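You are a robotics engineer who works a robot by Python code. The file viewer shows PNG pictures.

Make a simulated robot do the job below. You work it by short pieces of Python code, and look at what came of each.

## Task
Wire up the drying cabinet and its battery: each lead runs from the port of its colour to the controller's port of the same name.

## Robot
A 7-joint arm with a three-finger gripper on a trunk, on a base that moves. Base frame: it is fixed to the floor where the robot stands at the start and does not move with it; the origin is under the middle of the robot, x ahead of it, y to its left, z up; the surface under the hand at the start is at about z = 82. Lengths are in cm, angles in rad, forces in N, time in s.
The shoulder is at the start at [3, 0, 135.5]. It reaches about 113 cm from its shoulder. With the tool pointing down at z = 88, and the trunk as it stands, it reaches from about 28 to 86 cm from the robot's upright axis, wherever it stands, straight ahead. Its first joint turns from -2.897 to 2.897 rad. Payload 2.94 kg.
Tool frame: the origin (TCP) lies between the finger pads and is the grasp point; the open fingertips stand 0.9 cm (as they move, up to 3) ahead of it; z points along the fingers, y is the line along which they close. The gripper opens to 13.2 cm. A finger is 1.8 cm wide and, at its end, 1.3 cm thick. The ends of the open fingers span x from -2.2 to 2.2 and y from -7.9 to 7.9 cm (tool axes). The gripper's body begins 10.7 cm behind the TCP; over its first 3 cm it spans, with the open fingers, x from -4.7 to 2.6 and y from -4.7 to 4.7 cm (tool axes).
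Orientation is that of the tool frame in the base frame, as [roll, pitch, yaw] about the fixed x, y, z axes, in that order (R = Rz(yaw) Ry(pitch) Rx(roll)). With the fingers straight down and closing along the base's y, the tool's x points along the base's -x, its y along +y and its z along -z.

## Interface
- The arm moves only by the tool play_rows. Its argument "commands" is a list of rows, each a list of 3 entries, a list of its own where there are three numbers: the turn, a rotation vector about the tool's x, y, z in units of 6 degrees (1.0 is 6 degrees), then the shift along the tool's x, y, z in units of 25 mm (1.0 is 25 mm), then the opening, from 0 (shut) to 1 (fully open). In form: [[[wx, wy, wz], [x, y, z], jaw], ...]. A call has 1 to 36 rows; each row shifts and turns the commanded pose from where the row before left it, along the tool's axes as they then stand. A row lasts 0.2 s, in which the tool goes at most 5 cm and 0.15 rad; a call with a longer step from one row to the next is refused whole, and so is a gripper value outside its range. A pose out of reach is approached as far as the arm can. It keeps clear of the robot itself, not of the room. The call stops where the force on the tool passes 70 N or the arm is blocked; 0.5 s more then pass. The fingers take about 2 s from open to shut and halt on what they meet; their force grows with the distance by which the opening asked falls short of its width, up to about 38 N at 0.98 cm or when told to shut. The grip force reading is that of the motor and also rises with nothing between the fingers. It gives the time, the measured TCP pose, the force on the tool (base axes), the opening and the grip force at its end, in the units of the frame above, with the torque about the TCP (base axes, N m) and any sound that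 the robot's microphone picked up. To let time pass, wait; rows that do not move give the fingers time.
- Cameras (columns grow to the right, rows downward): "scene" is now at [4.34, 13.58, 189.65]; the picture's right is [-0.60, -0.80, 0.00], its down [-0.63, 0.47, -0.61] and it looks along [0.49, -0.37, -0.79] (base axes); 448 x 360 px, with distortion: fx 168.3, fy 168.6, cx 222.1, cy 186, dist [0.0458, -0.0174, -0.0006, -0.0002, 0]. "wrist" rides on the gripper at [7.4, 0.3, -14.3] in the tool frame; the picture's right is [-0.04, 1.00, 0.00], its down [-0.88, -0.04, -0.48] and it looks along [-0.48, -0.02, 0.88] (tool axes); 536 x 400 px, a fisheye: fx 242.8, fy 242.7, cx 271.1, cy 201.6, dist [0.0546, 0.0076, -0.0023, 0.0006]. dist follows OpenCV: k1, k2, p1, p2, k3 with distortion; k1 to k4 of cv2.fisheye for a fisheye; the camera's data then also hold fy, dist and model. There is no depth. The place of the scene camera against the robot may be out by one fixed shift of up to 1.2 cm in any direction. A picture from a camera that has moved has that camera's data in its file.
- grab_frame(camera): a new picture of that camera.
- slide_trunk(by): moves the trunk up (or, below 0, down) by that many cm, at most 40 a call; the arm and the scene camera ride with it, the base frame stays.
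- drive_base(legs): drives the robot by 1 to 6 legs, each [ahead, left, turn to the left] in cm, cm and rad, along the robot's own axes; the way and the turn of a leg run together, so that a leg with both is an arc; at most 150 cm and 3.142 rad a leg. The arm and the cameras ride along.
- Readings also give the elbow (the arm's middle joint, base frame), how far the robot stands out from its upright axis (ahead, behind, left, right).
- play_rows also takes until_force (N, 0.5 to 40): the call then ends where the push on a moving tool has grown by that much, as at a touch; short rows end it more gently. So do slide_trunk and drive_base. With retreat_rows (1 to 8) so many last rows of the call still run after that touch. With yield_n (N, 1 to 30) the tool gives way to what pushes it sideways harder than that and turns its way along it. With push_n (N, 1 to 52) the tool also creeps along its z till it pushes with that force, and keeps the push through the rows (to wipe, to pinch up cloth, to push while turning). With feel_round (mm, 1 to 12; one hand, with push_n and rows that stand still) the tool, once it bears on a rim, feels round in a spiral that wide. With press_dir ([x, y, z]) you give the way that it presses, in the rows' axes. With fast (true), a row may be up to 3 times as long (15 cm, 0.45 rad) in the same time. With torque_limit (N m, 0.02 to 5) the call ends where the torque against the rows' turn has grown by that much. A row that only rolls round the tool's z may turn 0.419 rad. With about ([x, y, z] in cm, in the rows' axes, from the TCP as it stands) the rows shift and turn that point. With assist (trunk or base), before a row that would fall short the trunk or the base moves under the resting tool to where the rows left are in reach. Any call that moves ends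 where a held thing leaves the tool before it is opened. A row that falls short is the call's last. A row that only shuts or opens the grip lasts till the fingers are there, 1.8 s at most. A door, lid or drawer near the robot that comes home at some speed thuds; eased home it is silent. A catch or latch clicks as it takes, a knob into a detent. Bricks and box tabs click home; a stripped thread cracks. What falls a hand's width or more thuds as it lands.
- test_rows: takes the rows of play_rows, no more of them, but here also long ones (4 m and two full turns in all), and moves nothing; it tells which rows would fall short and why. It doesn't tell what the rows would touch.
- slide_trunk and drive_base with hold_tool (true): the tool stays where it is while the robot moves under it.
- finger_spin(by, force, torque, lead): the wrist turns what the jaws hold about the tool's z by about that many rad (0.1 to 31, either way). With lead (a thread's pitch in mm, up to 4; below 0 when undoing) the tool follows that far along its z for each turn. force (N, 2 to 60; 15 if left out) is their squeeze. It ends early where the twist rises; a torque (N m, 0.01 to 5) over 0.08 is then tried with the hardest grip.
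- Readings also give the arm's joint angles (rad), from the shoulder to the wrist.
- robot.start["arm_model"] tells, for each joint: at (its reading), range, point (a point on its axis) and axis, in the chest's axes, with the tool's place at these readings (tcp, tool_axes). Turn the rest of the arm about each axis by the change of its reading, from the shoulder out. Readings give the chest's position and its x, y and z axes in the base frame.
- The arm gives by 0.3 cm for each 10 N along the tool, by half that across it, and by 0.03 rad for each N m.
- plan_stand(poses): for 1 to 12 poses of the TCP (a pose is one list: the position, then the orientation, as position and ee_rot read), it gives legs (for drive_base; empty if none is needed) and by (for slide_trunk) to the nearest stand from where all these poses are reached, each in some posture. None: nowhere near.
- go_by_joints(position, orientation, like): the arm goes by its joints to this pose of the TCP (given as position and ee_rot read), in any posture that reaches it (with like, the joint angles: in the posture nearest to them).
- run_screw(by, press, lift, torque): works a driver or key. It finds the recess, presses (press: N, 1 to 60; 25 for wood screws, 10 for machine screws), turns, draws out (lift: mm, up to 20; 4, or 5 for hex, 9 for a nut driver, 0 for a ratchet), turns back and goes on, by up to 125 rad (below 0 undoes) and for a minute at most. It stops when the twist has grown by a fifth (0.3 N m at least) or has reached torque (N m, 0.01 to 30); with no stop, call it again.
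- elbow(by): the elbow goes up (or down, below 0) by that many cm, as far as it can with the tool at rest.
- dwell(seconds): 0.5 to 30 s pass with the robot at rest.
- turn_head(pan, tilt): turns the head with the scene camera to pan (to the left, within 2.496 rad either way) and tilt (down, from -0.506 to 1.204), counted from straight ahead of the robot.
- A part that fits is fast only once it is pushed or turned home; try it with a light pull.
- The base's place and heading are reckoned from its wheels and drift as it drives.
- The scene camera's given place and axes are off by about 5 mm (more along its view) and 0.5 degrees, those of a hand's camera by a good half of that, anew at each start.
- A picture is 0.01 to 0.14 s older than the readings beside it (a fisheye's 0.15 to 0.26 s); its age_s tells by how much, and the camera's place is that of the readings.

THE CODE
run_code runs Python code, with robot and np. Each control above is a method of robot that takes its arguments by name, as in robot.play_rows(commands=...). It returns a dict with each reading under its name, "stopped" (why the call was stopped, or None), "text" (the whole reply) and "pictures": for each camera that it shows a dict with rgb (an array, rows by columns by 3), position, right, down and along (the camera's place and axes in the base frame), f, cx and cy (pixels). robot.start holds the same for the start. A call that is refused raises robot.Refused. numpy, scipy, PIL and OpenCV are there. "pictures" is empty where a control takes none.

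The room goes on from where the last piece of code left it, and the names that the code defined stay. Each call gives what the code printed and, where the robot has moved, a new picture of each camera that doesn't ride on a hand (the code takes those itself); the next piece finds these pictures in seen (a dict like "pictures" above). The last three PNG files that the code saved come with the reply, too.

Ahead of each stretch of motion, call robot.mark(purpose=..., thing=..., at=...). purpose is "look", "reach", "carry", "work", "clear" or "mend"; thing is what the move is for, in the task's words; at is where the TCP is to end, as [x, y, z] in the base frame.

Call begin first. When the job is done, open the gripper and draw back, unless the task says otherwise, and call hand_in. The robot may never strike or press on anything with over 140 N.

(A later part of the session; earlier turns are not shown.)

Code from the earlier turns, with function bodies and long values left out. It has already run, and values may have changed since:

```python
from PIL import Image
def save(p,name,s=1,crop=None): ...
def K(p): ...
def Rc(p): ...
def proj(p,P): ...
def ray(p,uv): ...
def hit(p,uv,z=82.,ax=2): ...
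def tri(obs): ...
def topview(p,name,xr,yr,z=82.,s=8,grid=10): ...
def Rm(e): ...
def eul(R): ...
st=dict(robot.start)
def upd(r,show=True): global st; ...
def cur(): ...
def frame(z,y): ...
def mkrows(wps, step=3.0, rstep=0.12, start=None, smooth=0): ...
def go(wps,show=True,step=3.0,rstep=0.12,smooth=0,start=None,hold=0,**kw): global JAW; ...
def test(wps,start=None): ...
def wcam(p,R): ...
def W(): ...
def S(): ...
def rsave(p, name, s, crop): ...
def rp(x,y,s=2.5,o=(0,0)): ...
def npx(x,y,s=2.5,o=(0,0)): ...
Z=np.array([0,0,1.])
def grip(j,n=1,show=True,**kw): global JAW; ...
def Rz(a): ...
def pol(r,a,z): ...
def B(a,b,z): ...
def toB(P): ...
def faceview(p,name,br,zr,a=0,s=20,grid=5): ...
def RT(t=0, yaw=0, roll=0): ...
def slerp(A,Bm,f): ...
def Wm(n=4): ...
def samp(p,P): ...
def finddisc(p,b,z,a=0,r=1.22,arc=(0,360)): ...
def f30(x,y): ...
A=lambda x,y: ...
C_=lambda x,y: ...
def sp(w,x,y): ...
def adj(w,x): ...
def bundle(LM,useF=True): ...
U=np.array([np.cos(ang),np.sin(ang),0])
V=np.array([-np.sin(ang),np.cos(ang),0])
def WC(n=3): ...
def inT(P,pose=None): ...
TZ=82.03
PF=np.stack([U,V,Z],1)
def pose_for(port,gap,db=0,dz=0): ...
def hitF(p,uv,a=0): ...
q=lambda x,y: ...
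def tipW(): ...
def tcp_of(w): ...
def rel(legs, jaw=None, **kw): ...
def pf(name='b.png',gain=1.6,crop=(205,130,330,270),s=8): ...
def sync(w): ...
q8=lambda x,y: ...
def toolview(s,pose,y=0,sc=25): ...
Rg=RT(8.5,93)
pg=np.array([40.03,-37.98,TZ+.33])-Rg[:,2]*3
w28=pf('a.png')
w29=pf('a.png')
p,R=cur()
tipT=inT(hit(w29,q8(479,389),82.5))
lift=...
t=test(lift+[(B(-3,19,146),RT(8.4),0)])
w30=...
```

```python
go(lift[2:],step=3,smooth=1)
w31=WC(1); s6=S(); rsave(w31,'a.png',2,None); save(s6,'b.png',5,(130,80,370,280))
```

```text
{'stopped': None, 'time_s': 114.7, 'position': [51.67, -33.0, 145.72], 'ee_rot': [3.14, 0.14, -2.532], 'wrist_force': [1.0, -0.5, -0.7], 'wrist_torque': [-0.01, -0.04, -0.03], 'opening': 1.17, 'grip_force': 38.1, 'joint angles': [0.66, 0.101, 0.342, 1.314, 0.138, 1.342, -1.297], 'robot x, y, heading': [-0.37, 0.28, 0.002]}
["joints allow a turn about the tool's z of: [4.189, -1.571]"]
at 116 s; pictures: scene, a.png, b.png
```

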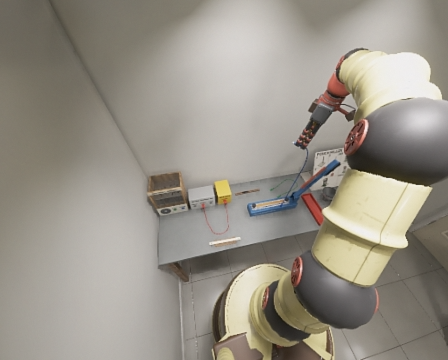

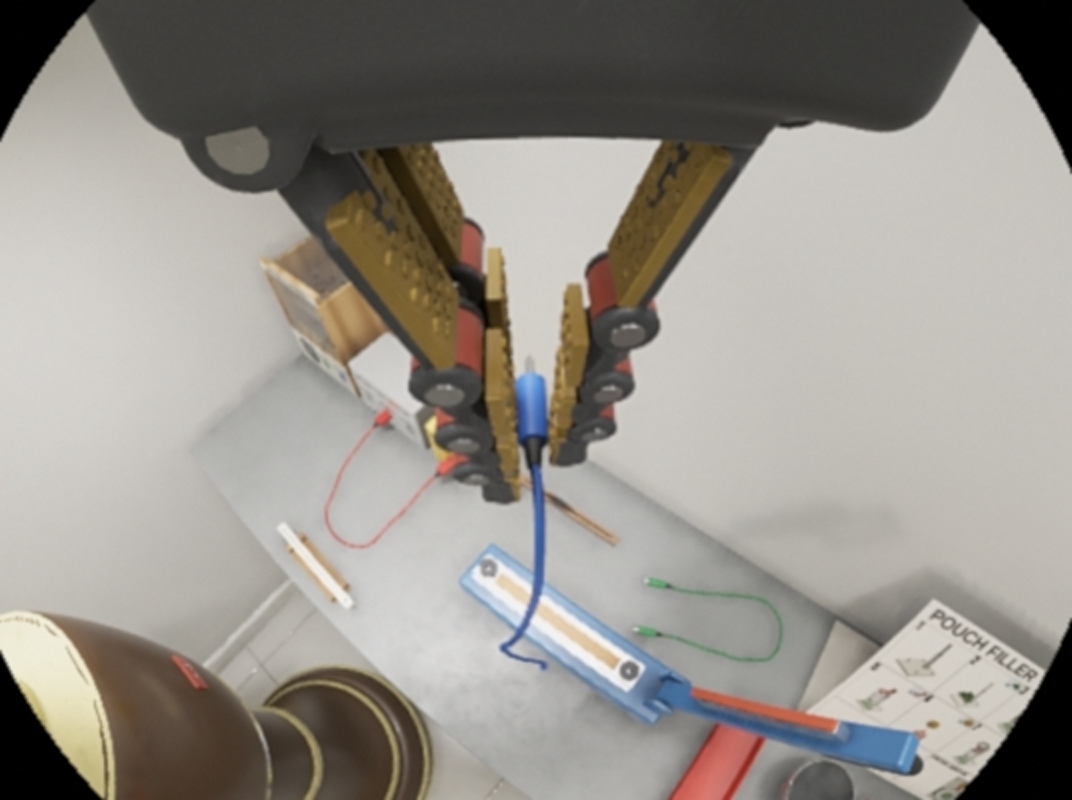

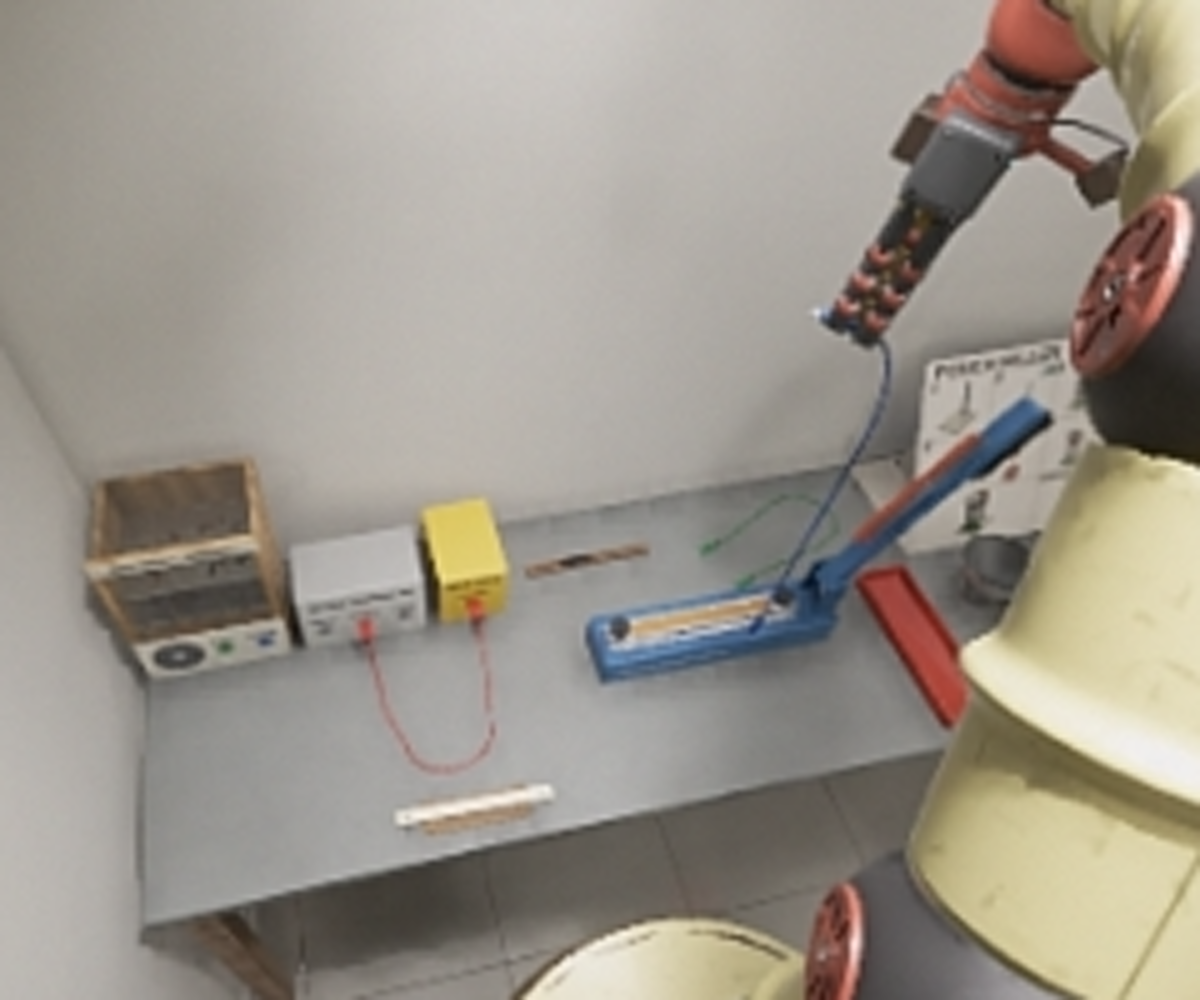

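```python
Xh,res=tri([(w31,rp(545,667,2)),(s6,npx(753,631,5,(130,80)))]); print(Xh,res,Xh-cur()[0], st['elbow'])
topview(w31,'a.png',(45,88),(-80,-25),z=82.6,s=22,grid=5)
sync(w31); Image.fromarray(toolview(s6,cur(),0)).save('b.png')
print('arm tip',tri([(w31,rp(912,750,2)),(s6,npx(1038,407,5,(130,80)))]),'hinge',tri([(w31,rp(672,671,2)),(w30,rp(985,645,2))]))
print('green far rear',tri([(w31,rp(666,584,2)),(w30,rp(955,555,2))]),'tip',tri([(w31,rp(644,579,2)),(w30,rp(927,515,2))]))
```

```text
[ 49.51 -36.17  96.24] [array([-0. , -0.6]), array([-0.2, -0.1])] [ -2.16  -3.17 -49.48] [15.24, -9.6, 176.19]
arm tip (array([ 53.61, -65.22, 123.26]), [array([-0.6, -1.1]), array([-0.4, -0. ])]) hinge (array([ 57.35, -50.23,  94.4 ]), [array([-0.2, -0.1]), array([0.3, 0.6])])
green far rear (array([ 71.9 , -45.56,  81.84]), [array([-0.1, -0. ]), array([0.1, 0.1])]) tip (array([ 70.74, -41.97,  82.12]), [array([ 0.1, -0. ]), array([-0.1, -0.1])])
at 116 s; pictures: a.png, b.png
```

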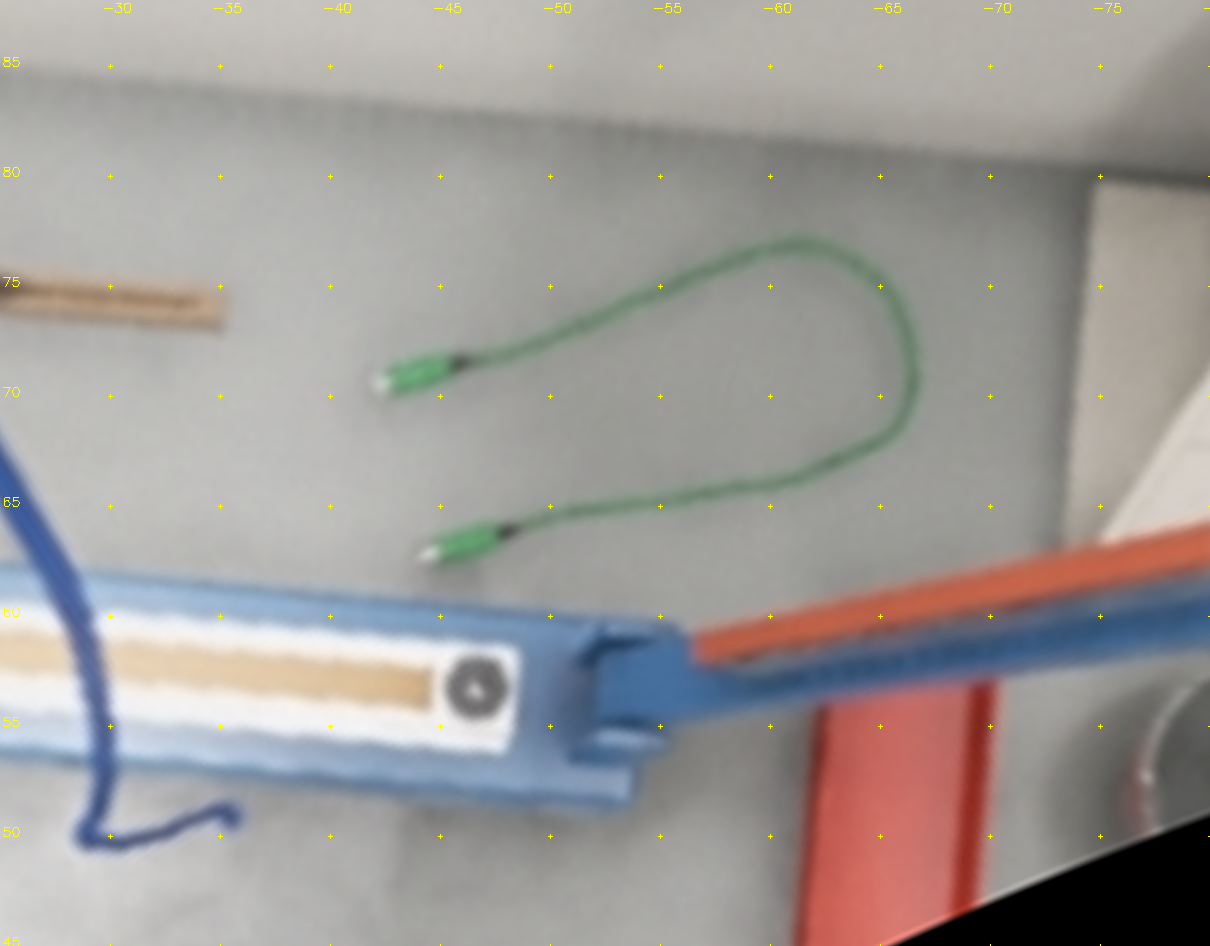

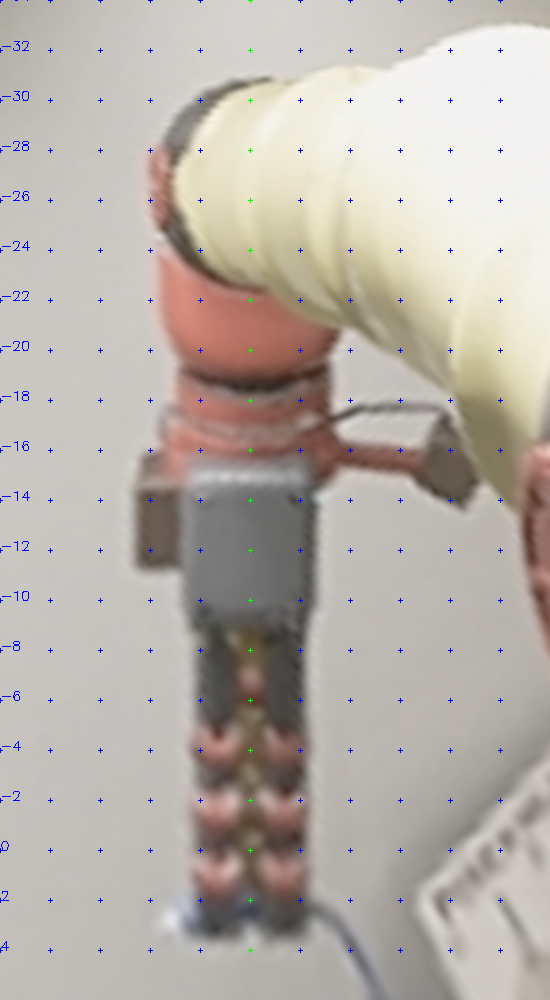

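```python
pp,Rp=pose_for('cPROBE',1.0)
lay=[([55,-14,145],RT(8.4,22),0),(B(-7,12,141),RT(8.4,3),0),(B(-5,18.5,136),Rp,0,1.8),(B(-5.5,19,132.5),Rp,0,1.3),(B(-16,19,127),Rp,0,2),(B(-22,20.5,117),Rp,0),(B(-21,28,107),Rp,0),(B(-13,29,97),Rp,0)]
t=test(lay+[(pp,Rp,0)])
if 'every row' in t['text']:
    robot.mark(purpose='carry',thing='blue lead',at=pp.tolist())
    go(lay[:3],step=2.8,smooth=1); go(lay[3:],step=2.5,smooth=1)
    w32=WC(1); rsave(w32,'a.png',2,None); s7=S(); save(s7,'b.png',7,(135,160,320,280))
```

```text
every row is in reach
{'stopped': None, 'time_s': 121.6, 'position': [67.2, 19.14, 136.07], 'ee_rot': [3.141, 0.152, 3.059], 'wrist_force': [-1.0, -0.1, -0.1], 'wrist_torque': [0.02, 0.01, 0.01], 'opening': 1.17, 'grip_force': 38.3, 'joint angles': [-0.311, 0.243, 0.393, 1.276, -0.063, 1.087, 0.417], 'robot x, y, heading': [-0.37, 0.28, 0.002]}
["joints allow a turn about the tool's z of: [2.443, -3.316]"]
{'stopped': None, 'time_s': 128.3, 'position': [60.17, 29.8, 97.09], 'ee_rot': [3.138, 0.147, 3.05], 'wrist_force': [0.8, 0.6, -0.1], 'wrist_torque': [0.0, 0.01, -0.01], 'opening': 1.17, 'grip_force': 38.1, 'joint angles': [-0.515, 0.571, 0.714, 1.288, -0.19, 0.447, 0.775], 'robot x, y, heading': [-0.37, 0.28, 0.002]}
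["joints allow a turn about the tool's z of: [2.269, -3.665]"]
at 128 s; pictures: scene, a.png, b.png
```

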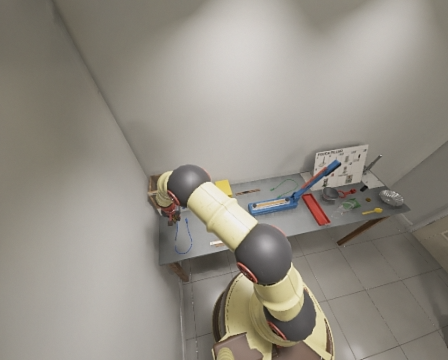

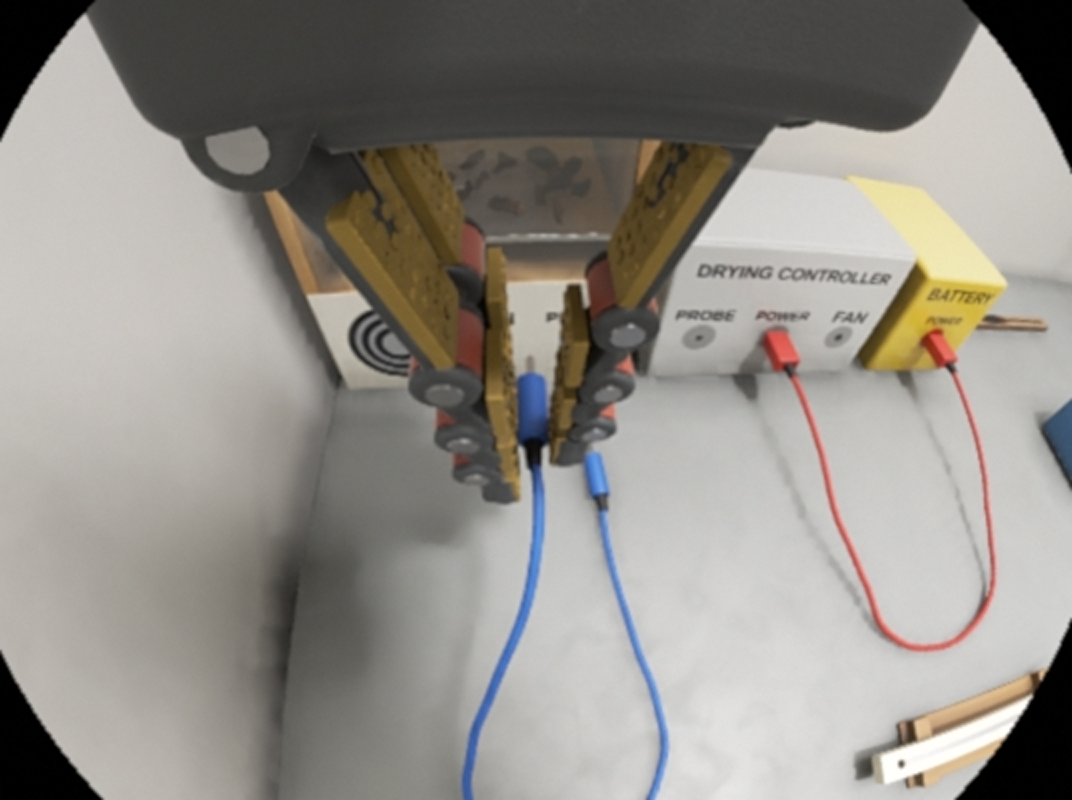

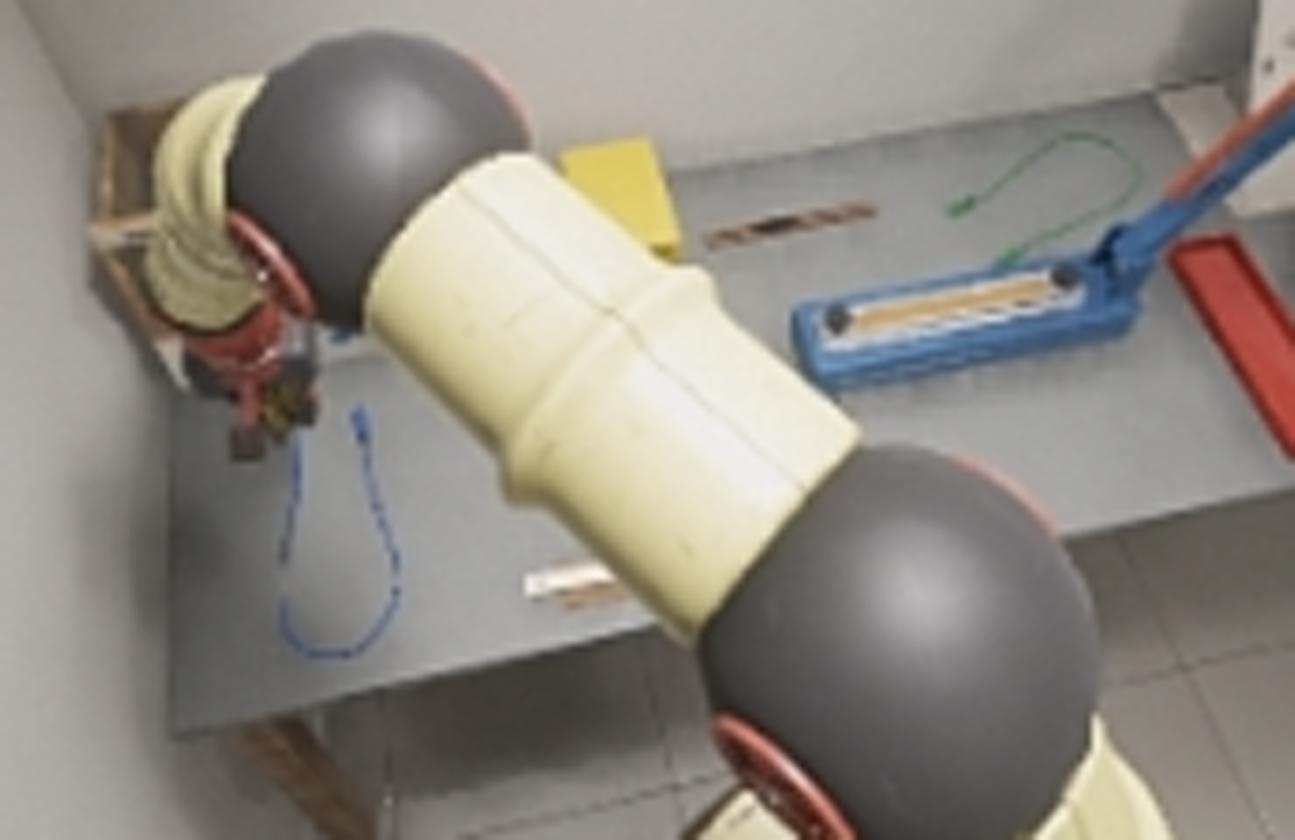

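```python
print(toB(hit(w32,rp(599,496,2),82.6)),toB(hit(w32,rp(593,455,2),82.6)))
robot.mark(purpose='carry',thing='blue lead',at=pp.tolist())
go([(pp-U*2.5+Z*1.2+V*.6,Rp,0,2.2),(pp,Rp,0,1.0)],hold=2)
w33=pf(); sync(w33); rsave(w33,'a.png',2,None); print(toB(tipW()))
```

```text
[-9.32 24.5  82.6 ] [-6.39 24.55 82.6 ]
{'stopped': None, 'time_s': 130.5, 'position': [67.01, 25.71, 89.2], 'ee_rot': [-3.14, 0.148, 3.05], 'wrist_force': [0.1, 0.6, -0.1], 'wrist_torque': [0.03, 0.01, 0.01], 'opening': 1.17, 'grip_force': 38.5, 'joint angles': [-0.41, 0.815, 0.661, 1.096, -0.173, 0.44, 0.654], 'robot x, y, heading': [-0.37, 0.28, 0.002]}
['mean force: [0.03, -0.28, -0.5]', "joints allow a turn about the tool's z of: [2.269, -3.665]"]
[-1.07 25.3  86.7 ]
at 131 s; pictures: scene, b.png, a.png
```

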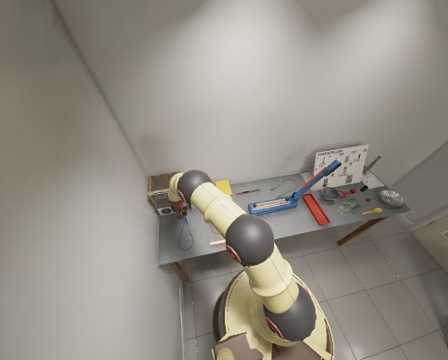

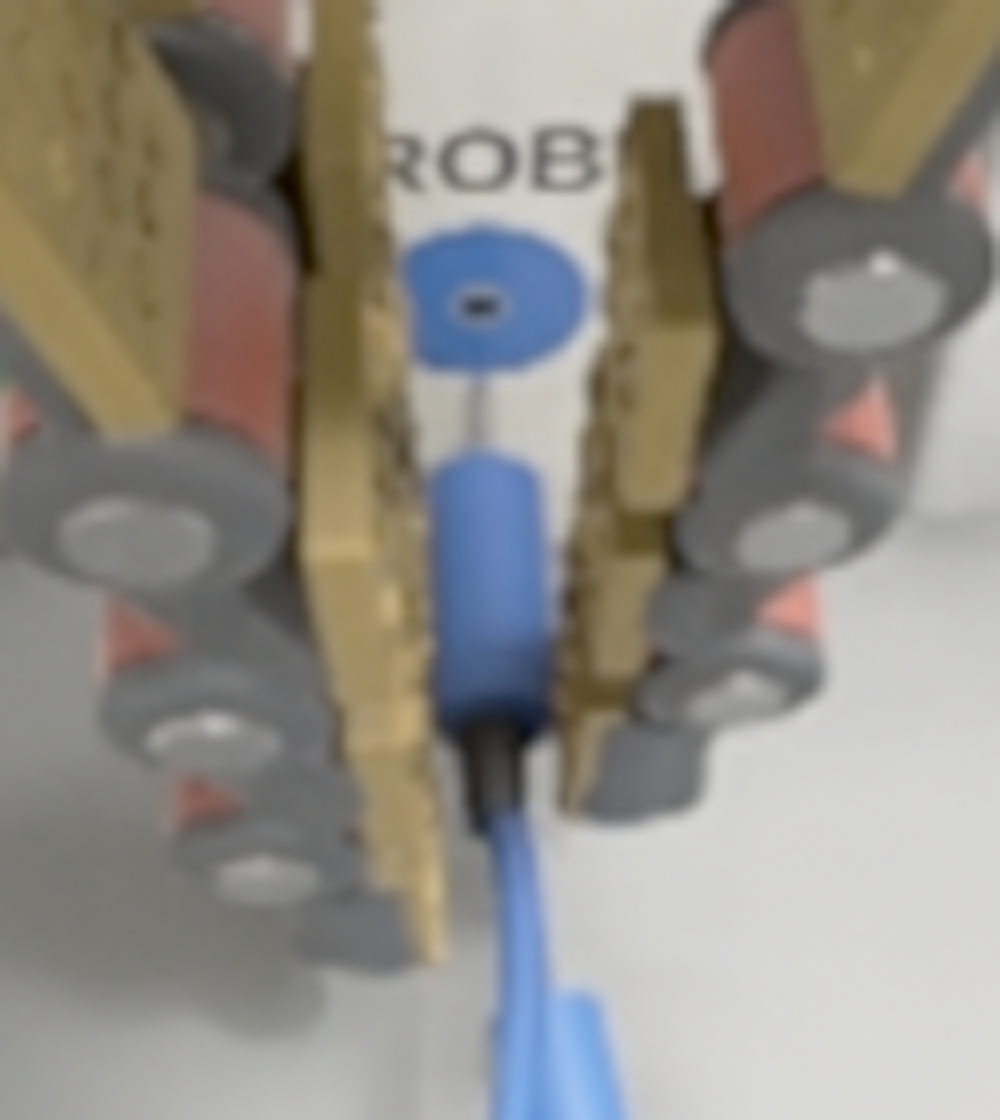

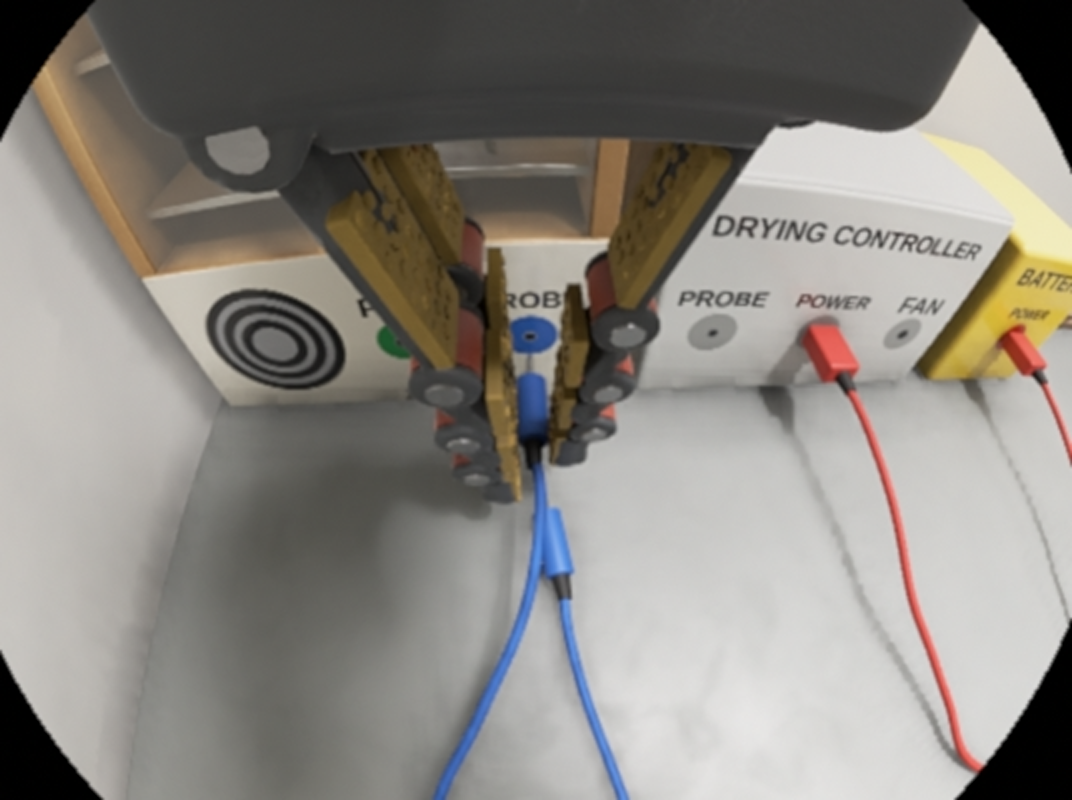

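```python
sl=toB(hitF(w33,q8(479,306),-.05)); tp=toB(tipW()); print(sl,tp)
robot.mark(purpose='work',thing="blue lead into the cabinet's PROBE port",at=pose_for('cPROBE',-1.2)[0].tolist())
db=sl[1]-tp[1]; dz=(sl[2]+86.62)/2-tp[2]; print(db,dz)
rel([(-0.5-tp[0],db,dz,.3),(1.4,0,0,.12)],until_force=4)
print(toB(tipW())); w34=pf()
```

```text
[-0.05 25.25 86.9 ] [-1.07 25.3  86.7 ]
-0.04472885303912477 0.06168235887039941
{'stopped': "stopped in row 12: the force on the tool changed by as much as was asked; the commanded pose now lies on the row's line, as far along as the tool got", 'time_s': 133.4, 'position': [68.33, 25.5, 89.21], 'ee_rot': [-3.14, 0.147, 3.05], 'wrist_force': [0.0, 0.6, -0.8], 'wrist_torque': [0.03, 0.03, 0.02], 'opening': 1.17, 'grip_force': 37.7, 'joint angles': [-0.4, 0.845, 0.639, 1.065, -0.159, 0.463, 0.63], 'robot x, y, heading': [-0.37, 0.28, 0.002]}
["joints allow a turn about the tool's z of: [2.269, -3.665]", "stopped in row 12: the force on the tool changed by as much as was asked; the commanded pose now lies on the row's line, as far along as the tool got"]
[ 0.28 25.18 86.63]
at 133 s; pictures: scene, b.png
```

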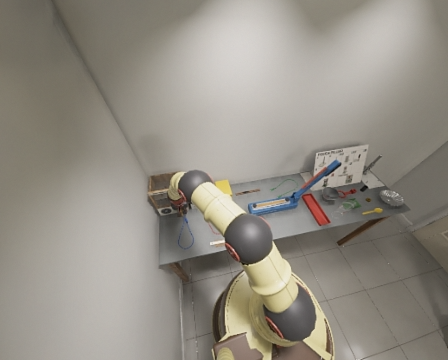

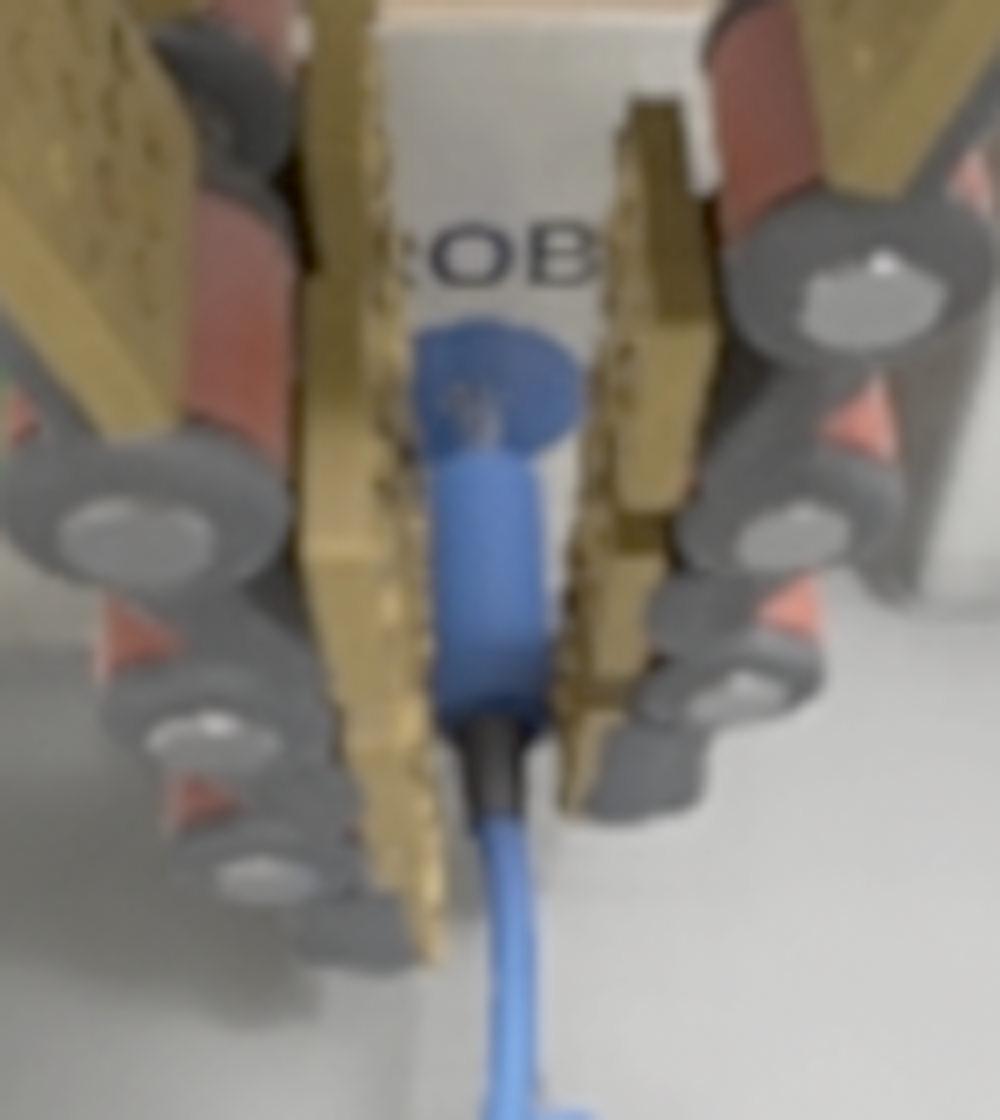

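```python
rel([(0.05,0.12,-0.05,.1),(1.0,0,0,.1)],until_force=7)
print(toB(tipW())); w34=pf()
```

```text
{'stopped': None, 'time_s': 136.1, 'position': [68.97, 25.58, 89.14], 'ee_rot': [-3.138, 0.139, 3.048], 'wrist_force': [-7.1, 2.3, 0.0], 'wrist_torque': [0.07, 0.2, 0.02], 'opening': 1.17, 'grip_force': 38.3, 'joint angles': [-0.393, 0.869, 0.621, 1.038, -0.141, 0.49, 0.606], 'robot x, y, heading': [-0.37, 0.28, 0.002]}
["joints allow a turn about the tool's z of: [2.269, -3.491]"]
[ 0.88 25.3  86.52]
at 136 s; pictures: scene, b.png
```

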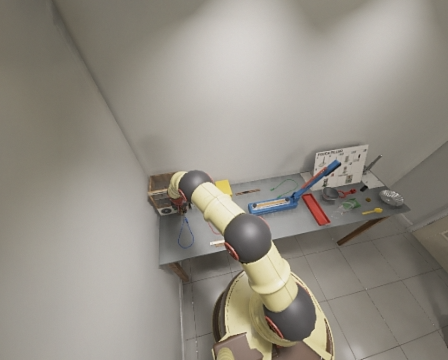

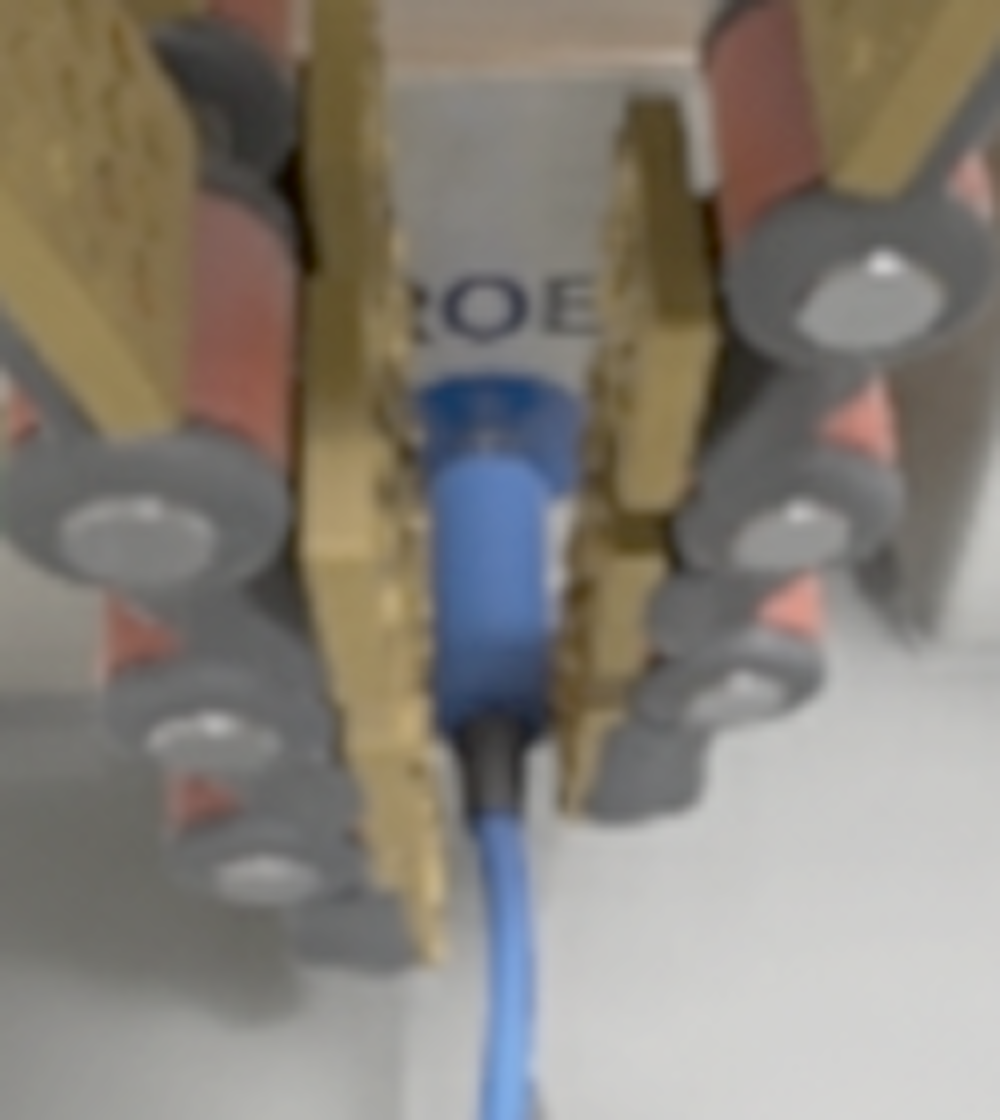

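```python
r=rel([(0.7,0.05,0,.09)],until_force=11)
print(toB(tipW())); w34=pf()
```

```text
{'stopped': None, 'time_s': 138.1, 'position': [69.73, 25.48, 89.15], 'ee_rot': [-3.135, 0.133, 3.049], 'wrist_force': [-11.8, -0.1, -1.0], 'wrist_torque': [-0.04, 0.32, 0.01], 'opening': 1.17, 'grip_force': 37.9, 'joint angles': [-0.389, 0.892, 0.604, 1.016, -0.134, 0.513, 0.597], 'robot x, y, heading': [-0.37, 0.28, 0.002]}
["joints allow a turn about the tool's z of: [2.269, -3.491]", 'heard: snap']
[ 1.63 25.27 86.51]
at 138 s; pictures: scene, b.png
```

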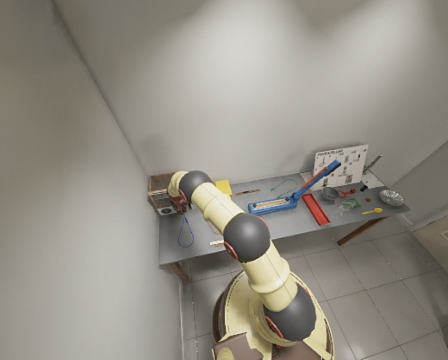

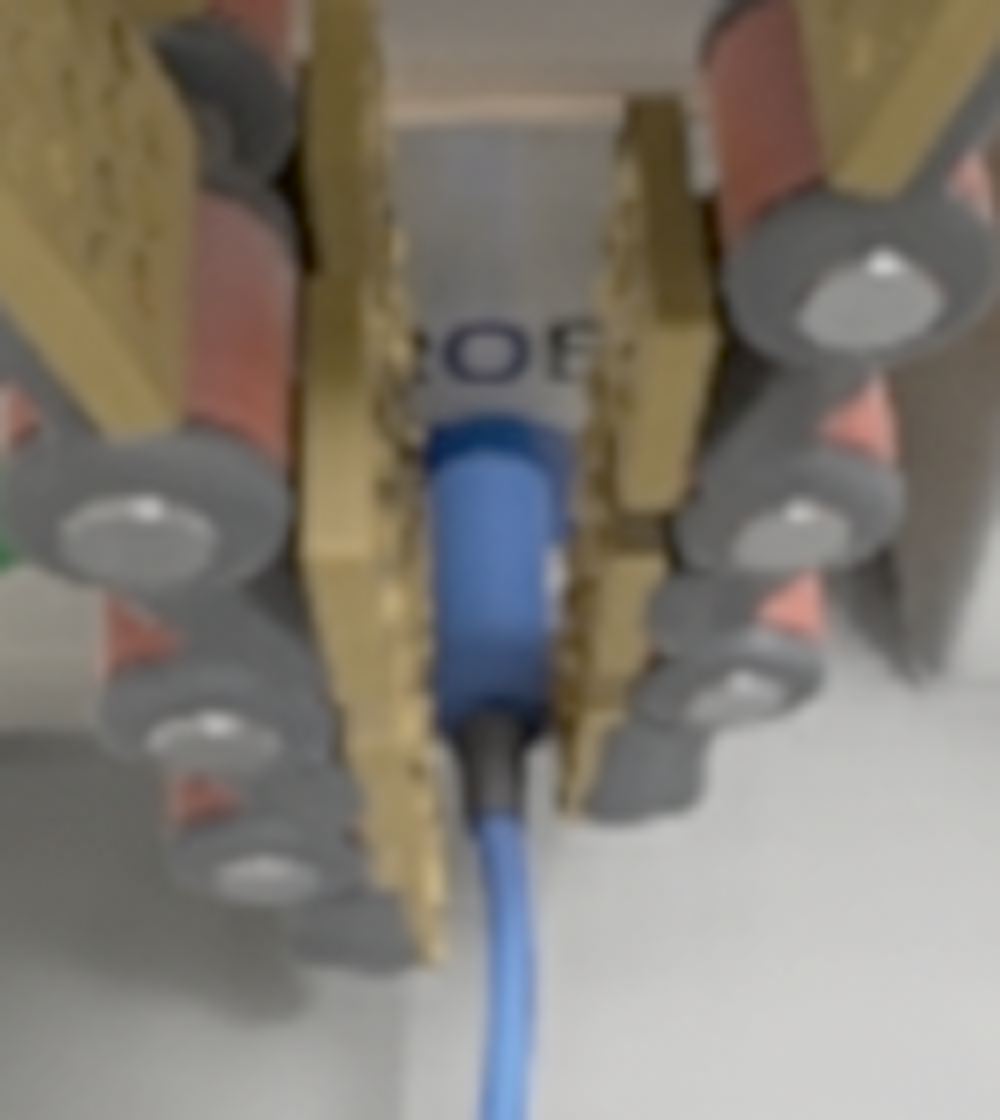

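```python
def tug(thing):
    robot.mark(purpose='work',thing=thing+', light pull',at=(cur()[0]-U*.2).tolist())
    f=np.array(st['wrist_force']); a0=toB(cur()[0])[0]
    r=rel([(-(2.8-f@U)*0.05,0,-0.1,.12)],hold=3)
    if np.array(r['mean force'])@U<1.3 and a0-toB(cur()[0])[0]<.25: r=rel([(-.13,0,0,.15)],hold=3)
    print('went back by',a0-toB(cur()[0])[0])
    return np.array(r['mean force'])@U>1.2 and a0-toB(cur()[0])[0]<.25
if tug('blue plug in the cabinet'):
    p,R=cur()
    robot.mark(purpose='clear',thing='blue plug in the cabinet',at=(p+Z*2.5-U*2).tolist())
    go([(p,R,0.19),(p+Z*2.5-U*2,R,0.19,1.2)],show=False)
    robot.mark(purpose='reach',thing='blue lead, second plug',at=B(-9.3,24.5,85.1).tolist())
    go([(B(-9.3,22,90.3),RT(3,0),0.165,1.5)],hold=1)
    w35=pf('a.png'); sync(w35); rsave(w35,'b.png',2,None); topview(w35,'c.png',(56,72),(18,32),z=82.6,s=50,grid=1)
```

```text
{'stopped': None, 'time_s': 140.1, 'position': [69.69, 25.49, 89.1], 'ee_rot': [-3.136, 0.148, 3.049], 'wrist_force': [3.5, -2.6, -2.8], 'wrist_torque': [-0.06, -0.03, -0.05], 'opening': 1.17, 'grip_force': 38.5, 'joint angles': [-0.394, 0.873, 0.62, 1.031, -0.157, 0.485, 0.623], 'robot x, y, heading': [-0.37, 0.28, 0.002]}
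['mean force: [2.28, -2.17, -3.29]', "joints allow a turn about the tool's z of: [2.269, -3.491]"]
went back by 0.040728347463015346
{'stopped': None, 'time_s': 144.8, 'position': [62.94, 22.72, 90.4], 'ee_rot': [3.137, 0.05, 3.054], 'wrist_force': [-1.0, 0.7, 0.2], 'wrist_torque': [0.02, 0.0, -0.02], 'opening': 2.12, 'grip_force': 0.1, 'joint angles': [-0.368, 0.742, 0.681, 1.192, -0.035, 0.475, 0.487], 'robot x, y, heading': [-0.37, 0.28, 0.002]}
["joints allow a turn about the tool's z of: [2.443, -3.491]"]
at 145 s; pictures: scene, a.png, b.png, c.png
```

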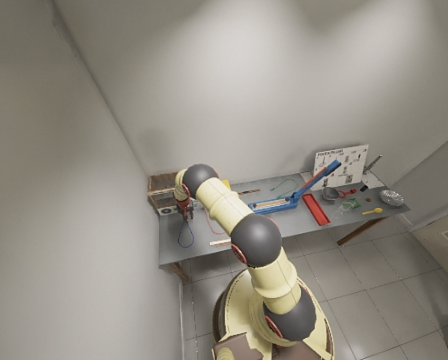

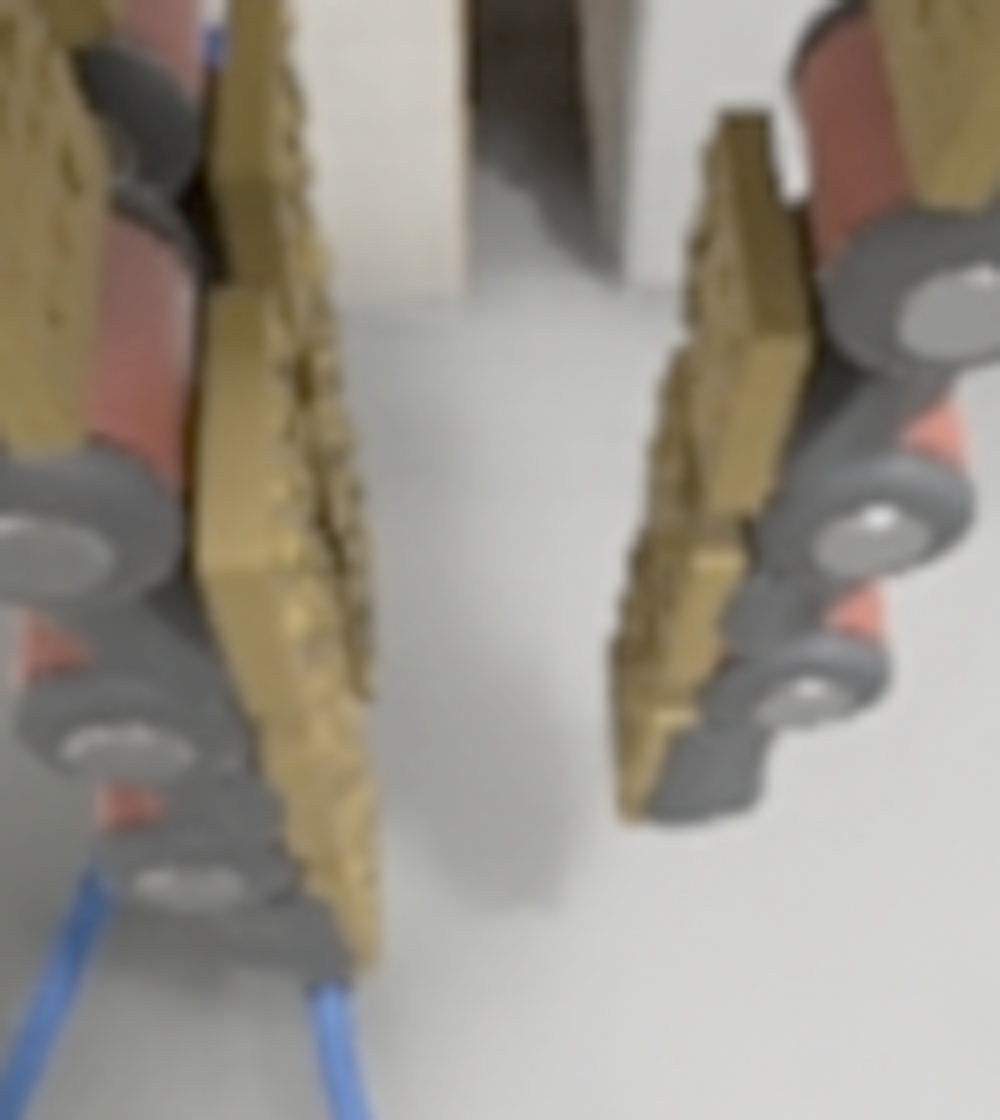

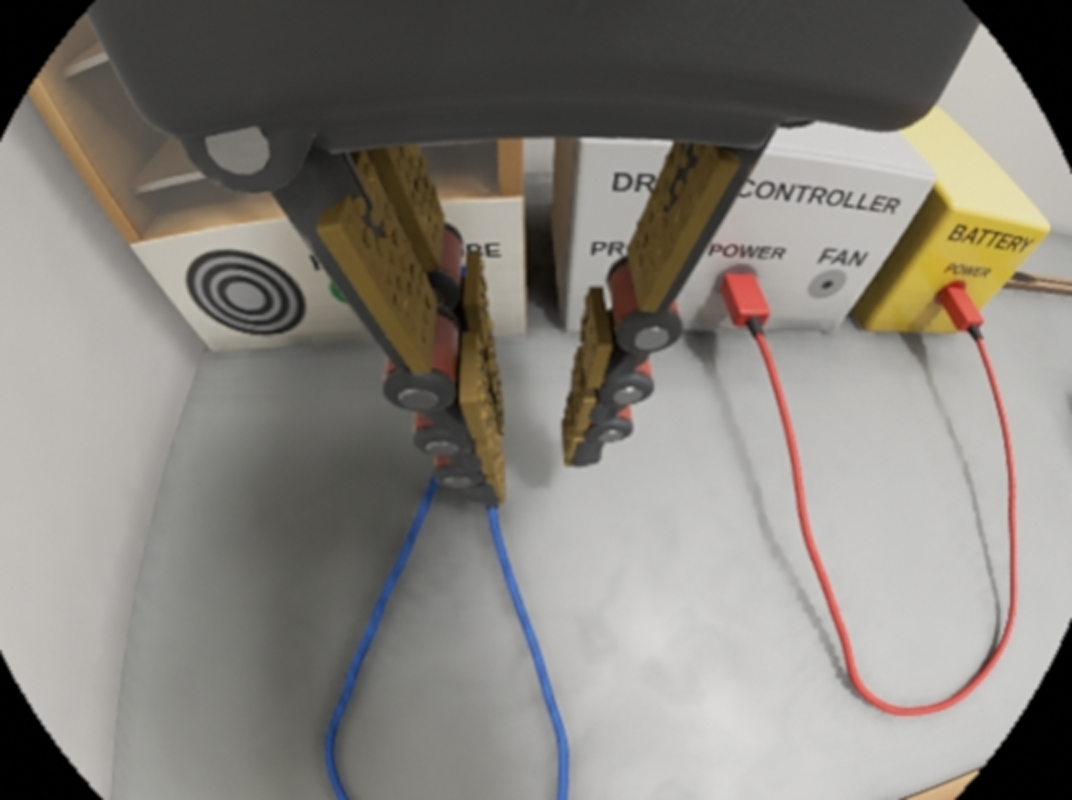

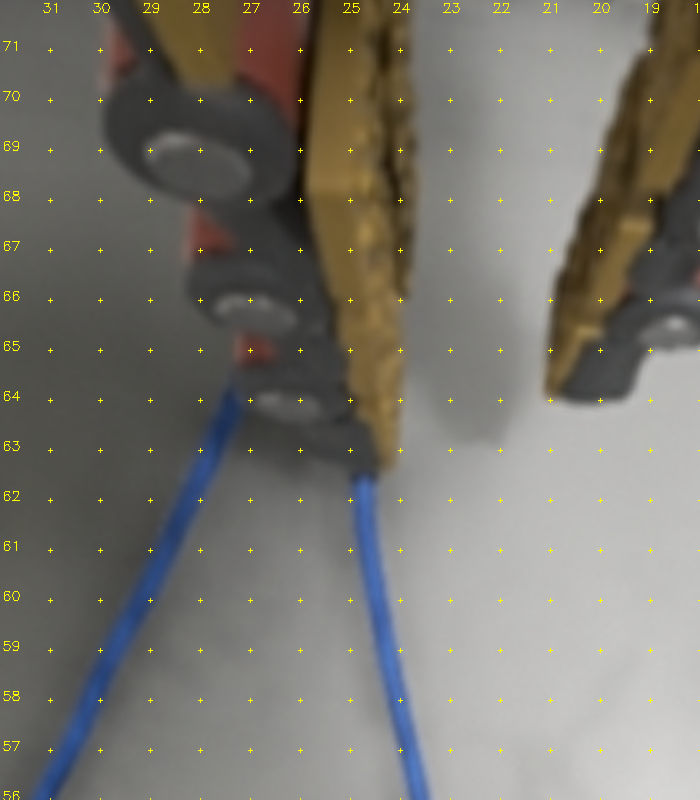

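```python
rear=hit(w33,rp(560,573,2),82.6); front=hit(w33,rp(547,513,2),82.6); dv=toB(front)-toB(rear); yaw=np.degrees(np.arctan2(dv[1],dv[0])); print(toB(rear),toB(front),yaw)
Rg=RT(2,yaw); pg=np.array([rear[0],rear[1],TZ+.1])-Rg[:,2]*3
robot.mark(purpose='reach',thing='blue lead, second plug',at=pg.tolist())
go([(pg+Z*1.7-V*2.1,Rg,0.165,1.0),(pg+Z*1.5,Rg,0.165,.7)],hold=1)
w36=pf('a.png'); sync(w36); rsave(w36,'b.png',2,None); topview(w36,'c.png',(58,72),(18,32),z=82.58,s=50,grid=1);
```

```text
[-9.05 24.42 82.6 ] [-6.36 24.78 82.6 ] 7.606439112265509
{'stopped': None, 'time_s': 146.8, 'position': [63.59, 25.05, 86.67], 'ee_rot': [-3.133, 0.038, -3.102], 'wrist_force': [0.6, -0.6, -0.1], 'wrist_torque': [0.04, -0.01, 0.01], 'opening': 2.12, 'grip_force': 0.2, 'joint angles': [-0.4, 0.853, 0.654, 1.105, -0.044, 0.489, 0.4], 'robot x, y, heading': [-0.37, 0.28, 0.002]}
["joints allow a turn about the tool's z of: [2.618, -3.316]"]
at 147 s; pictures: scene, a.png, b.png, c.png
```

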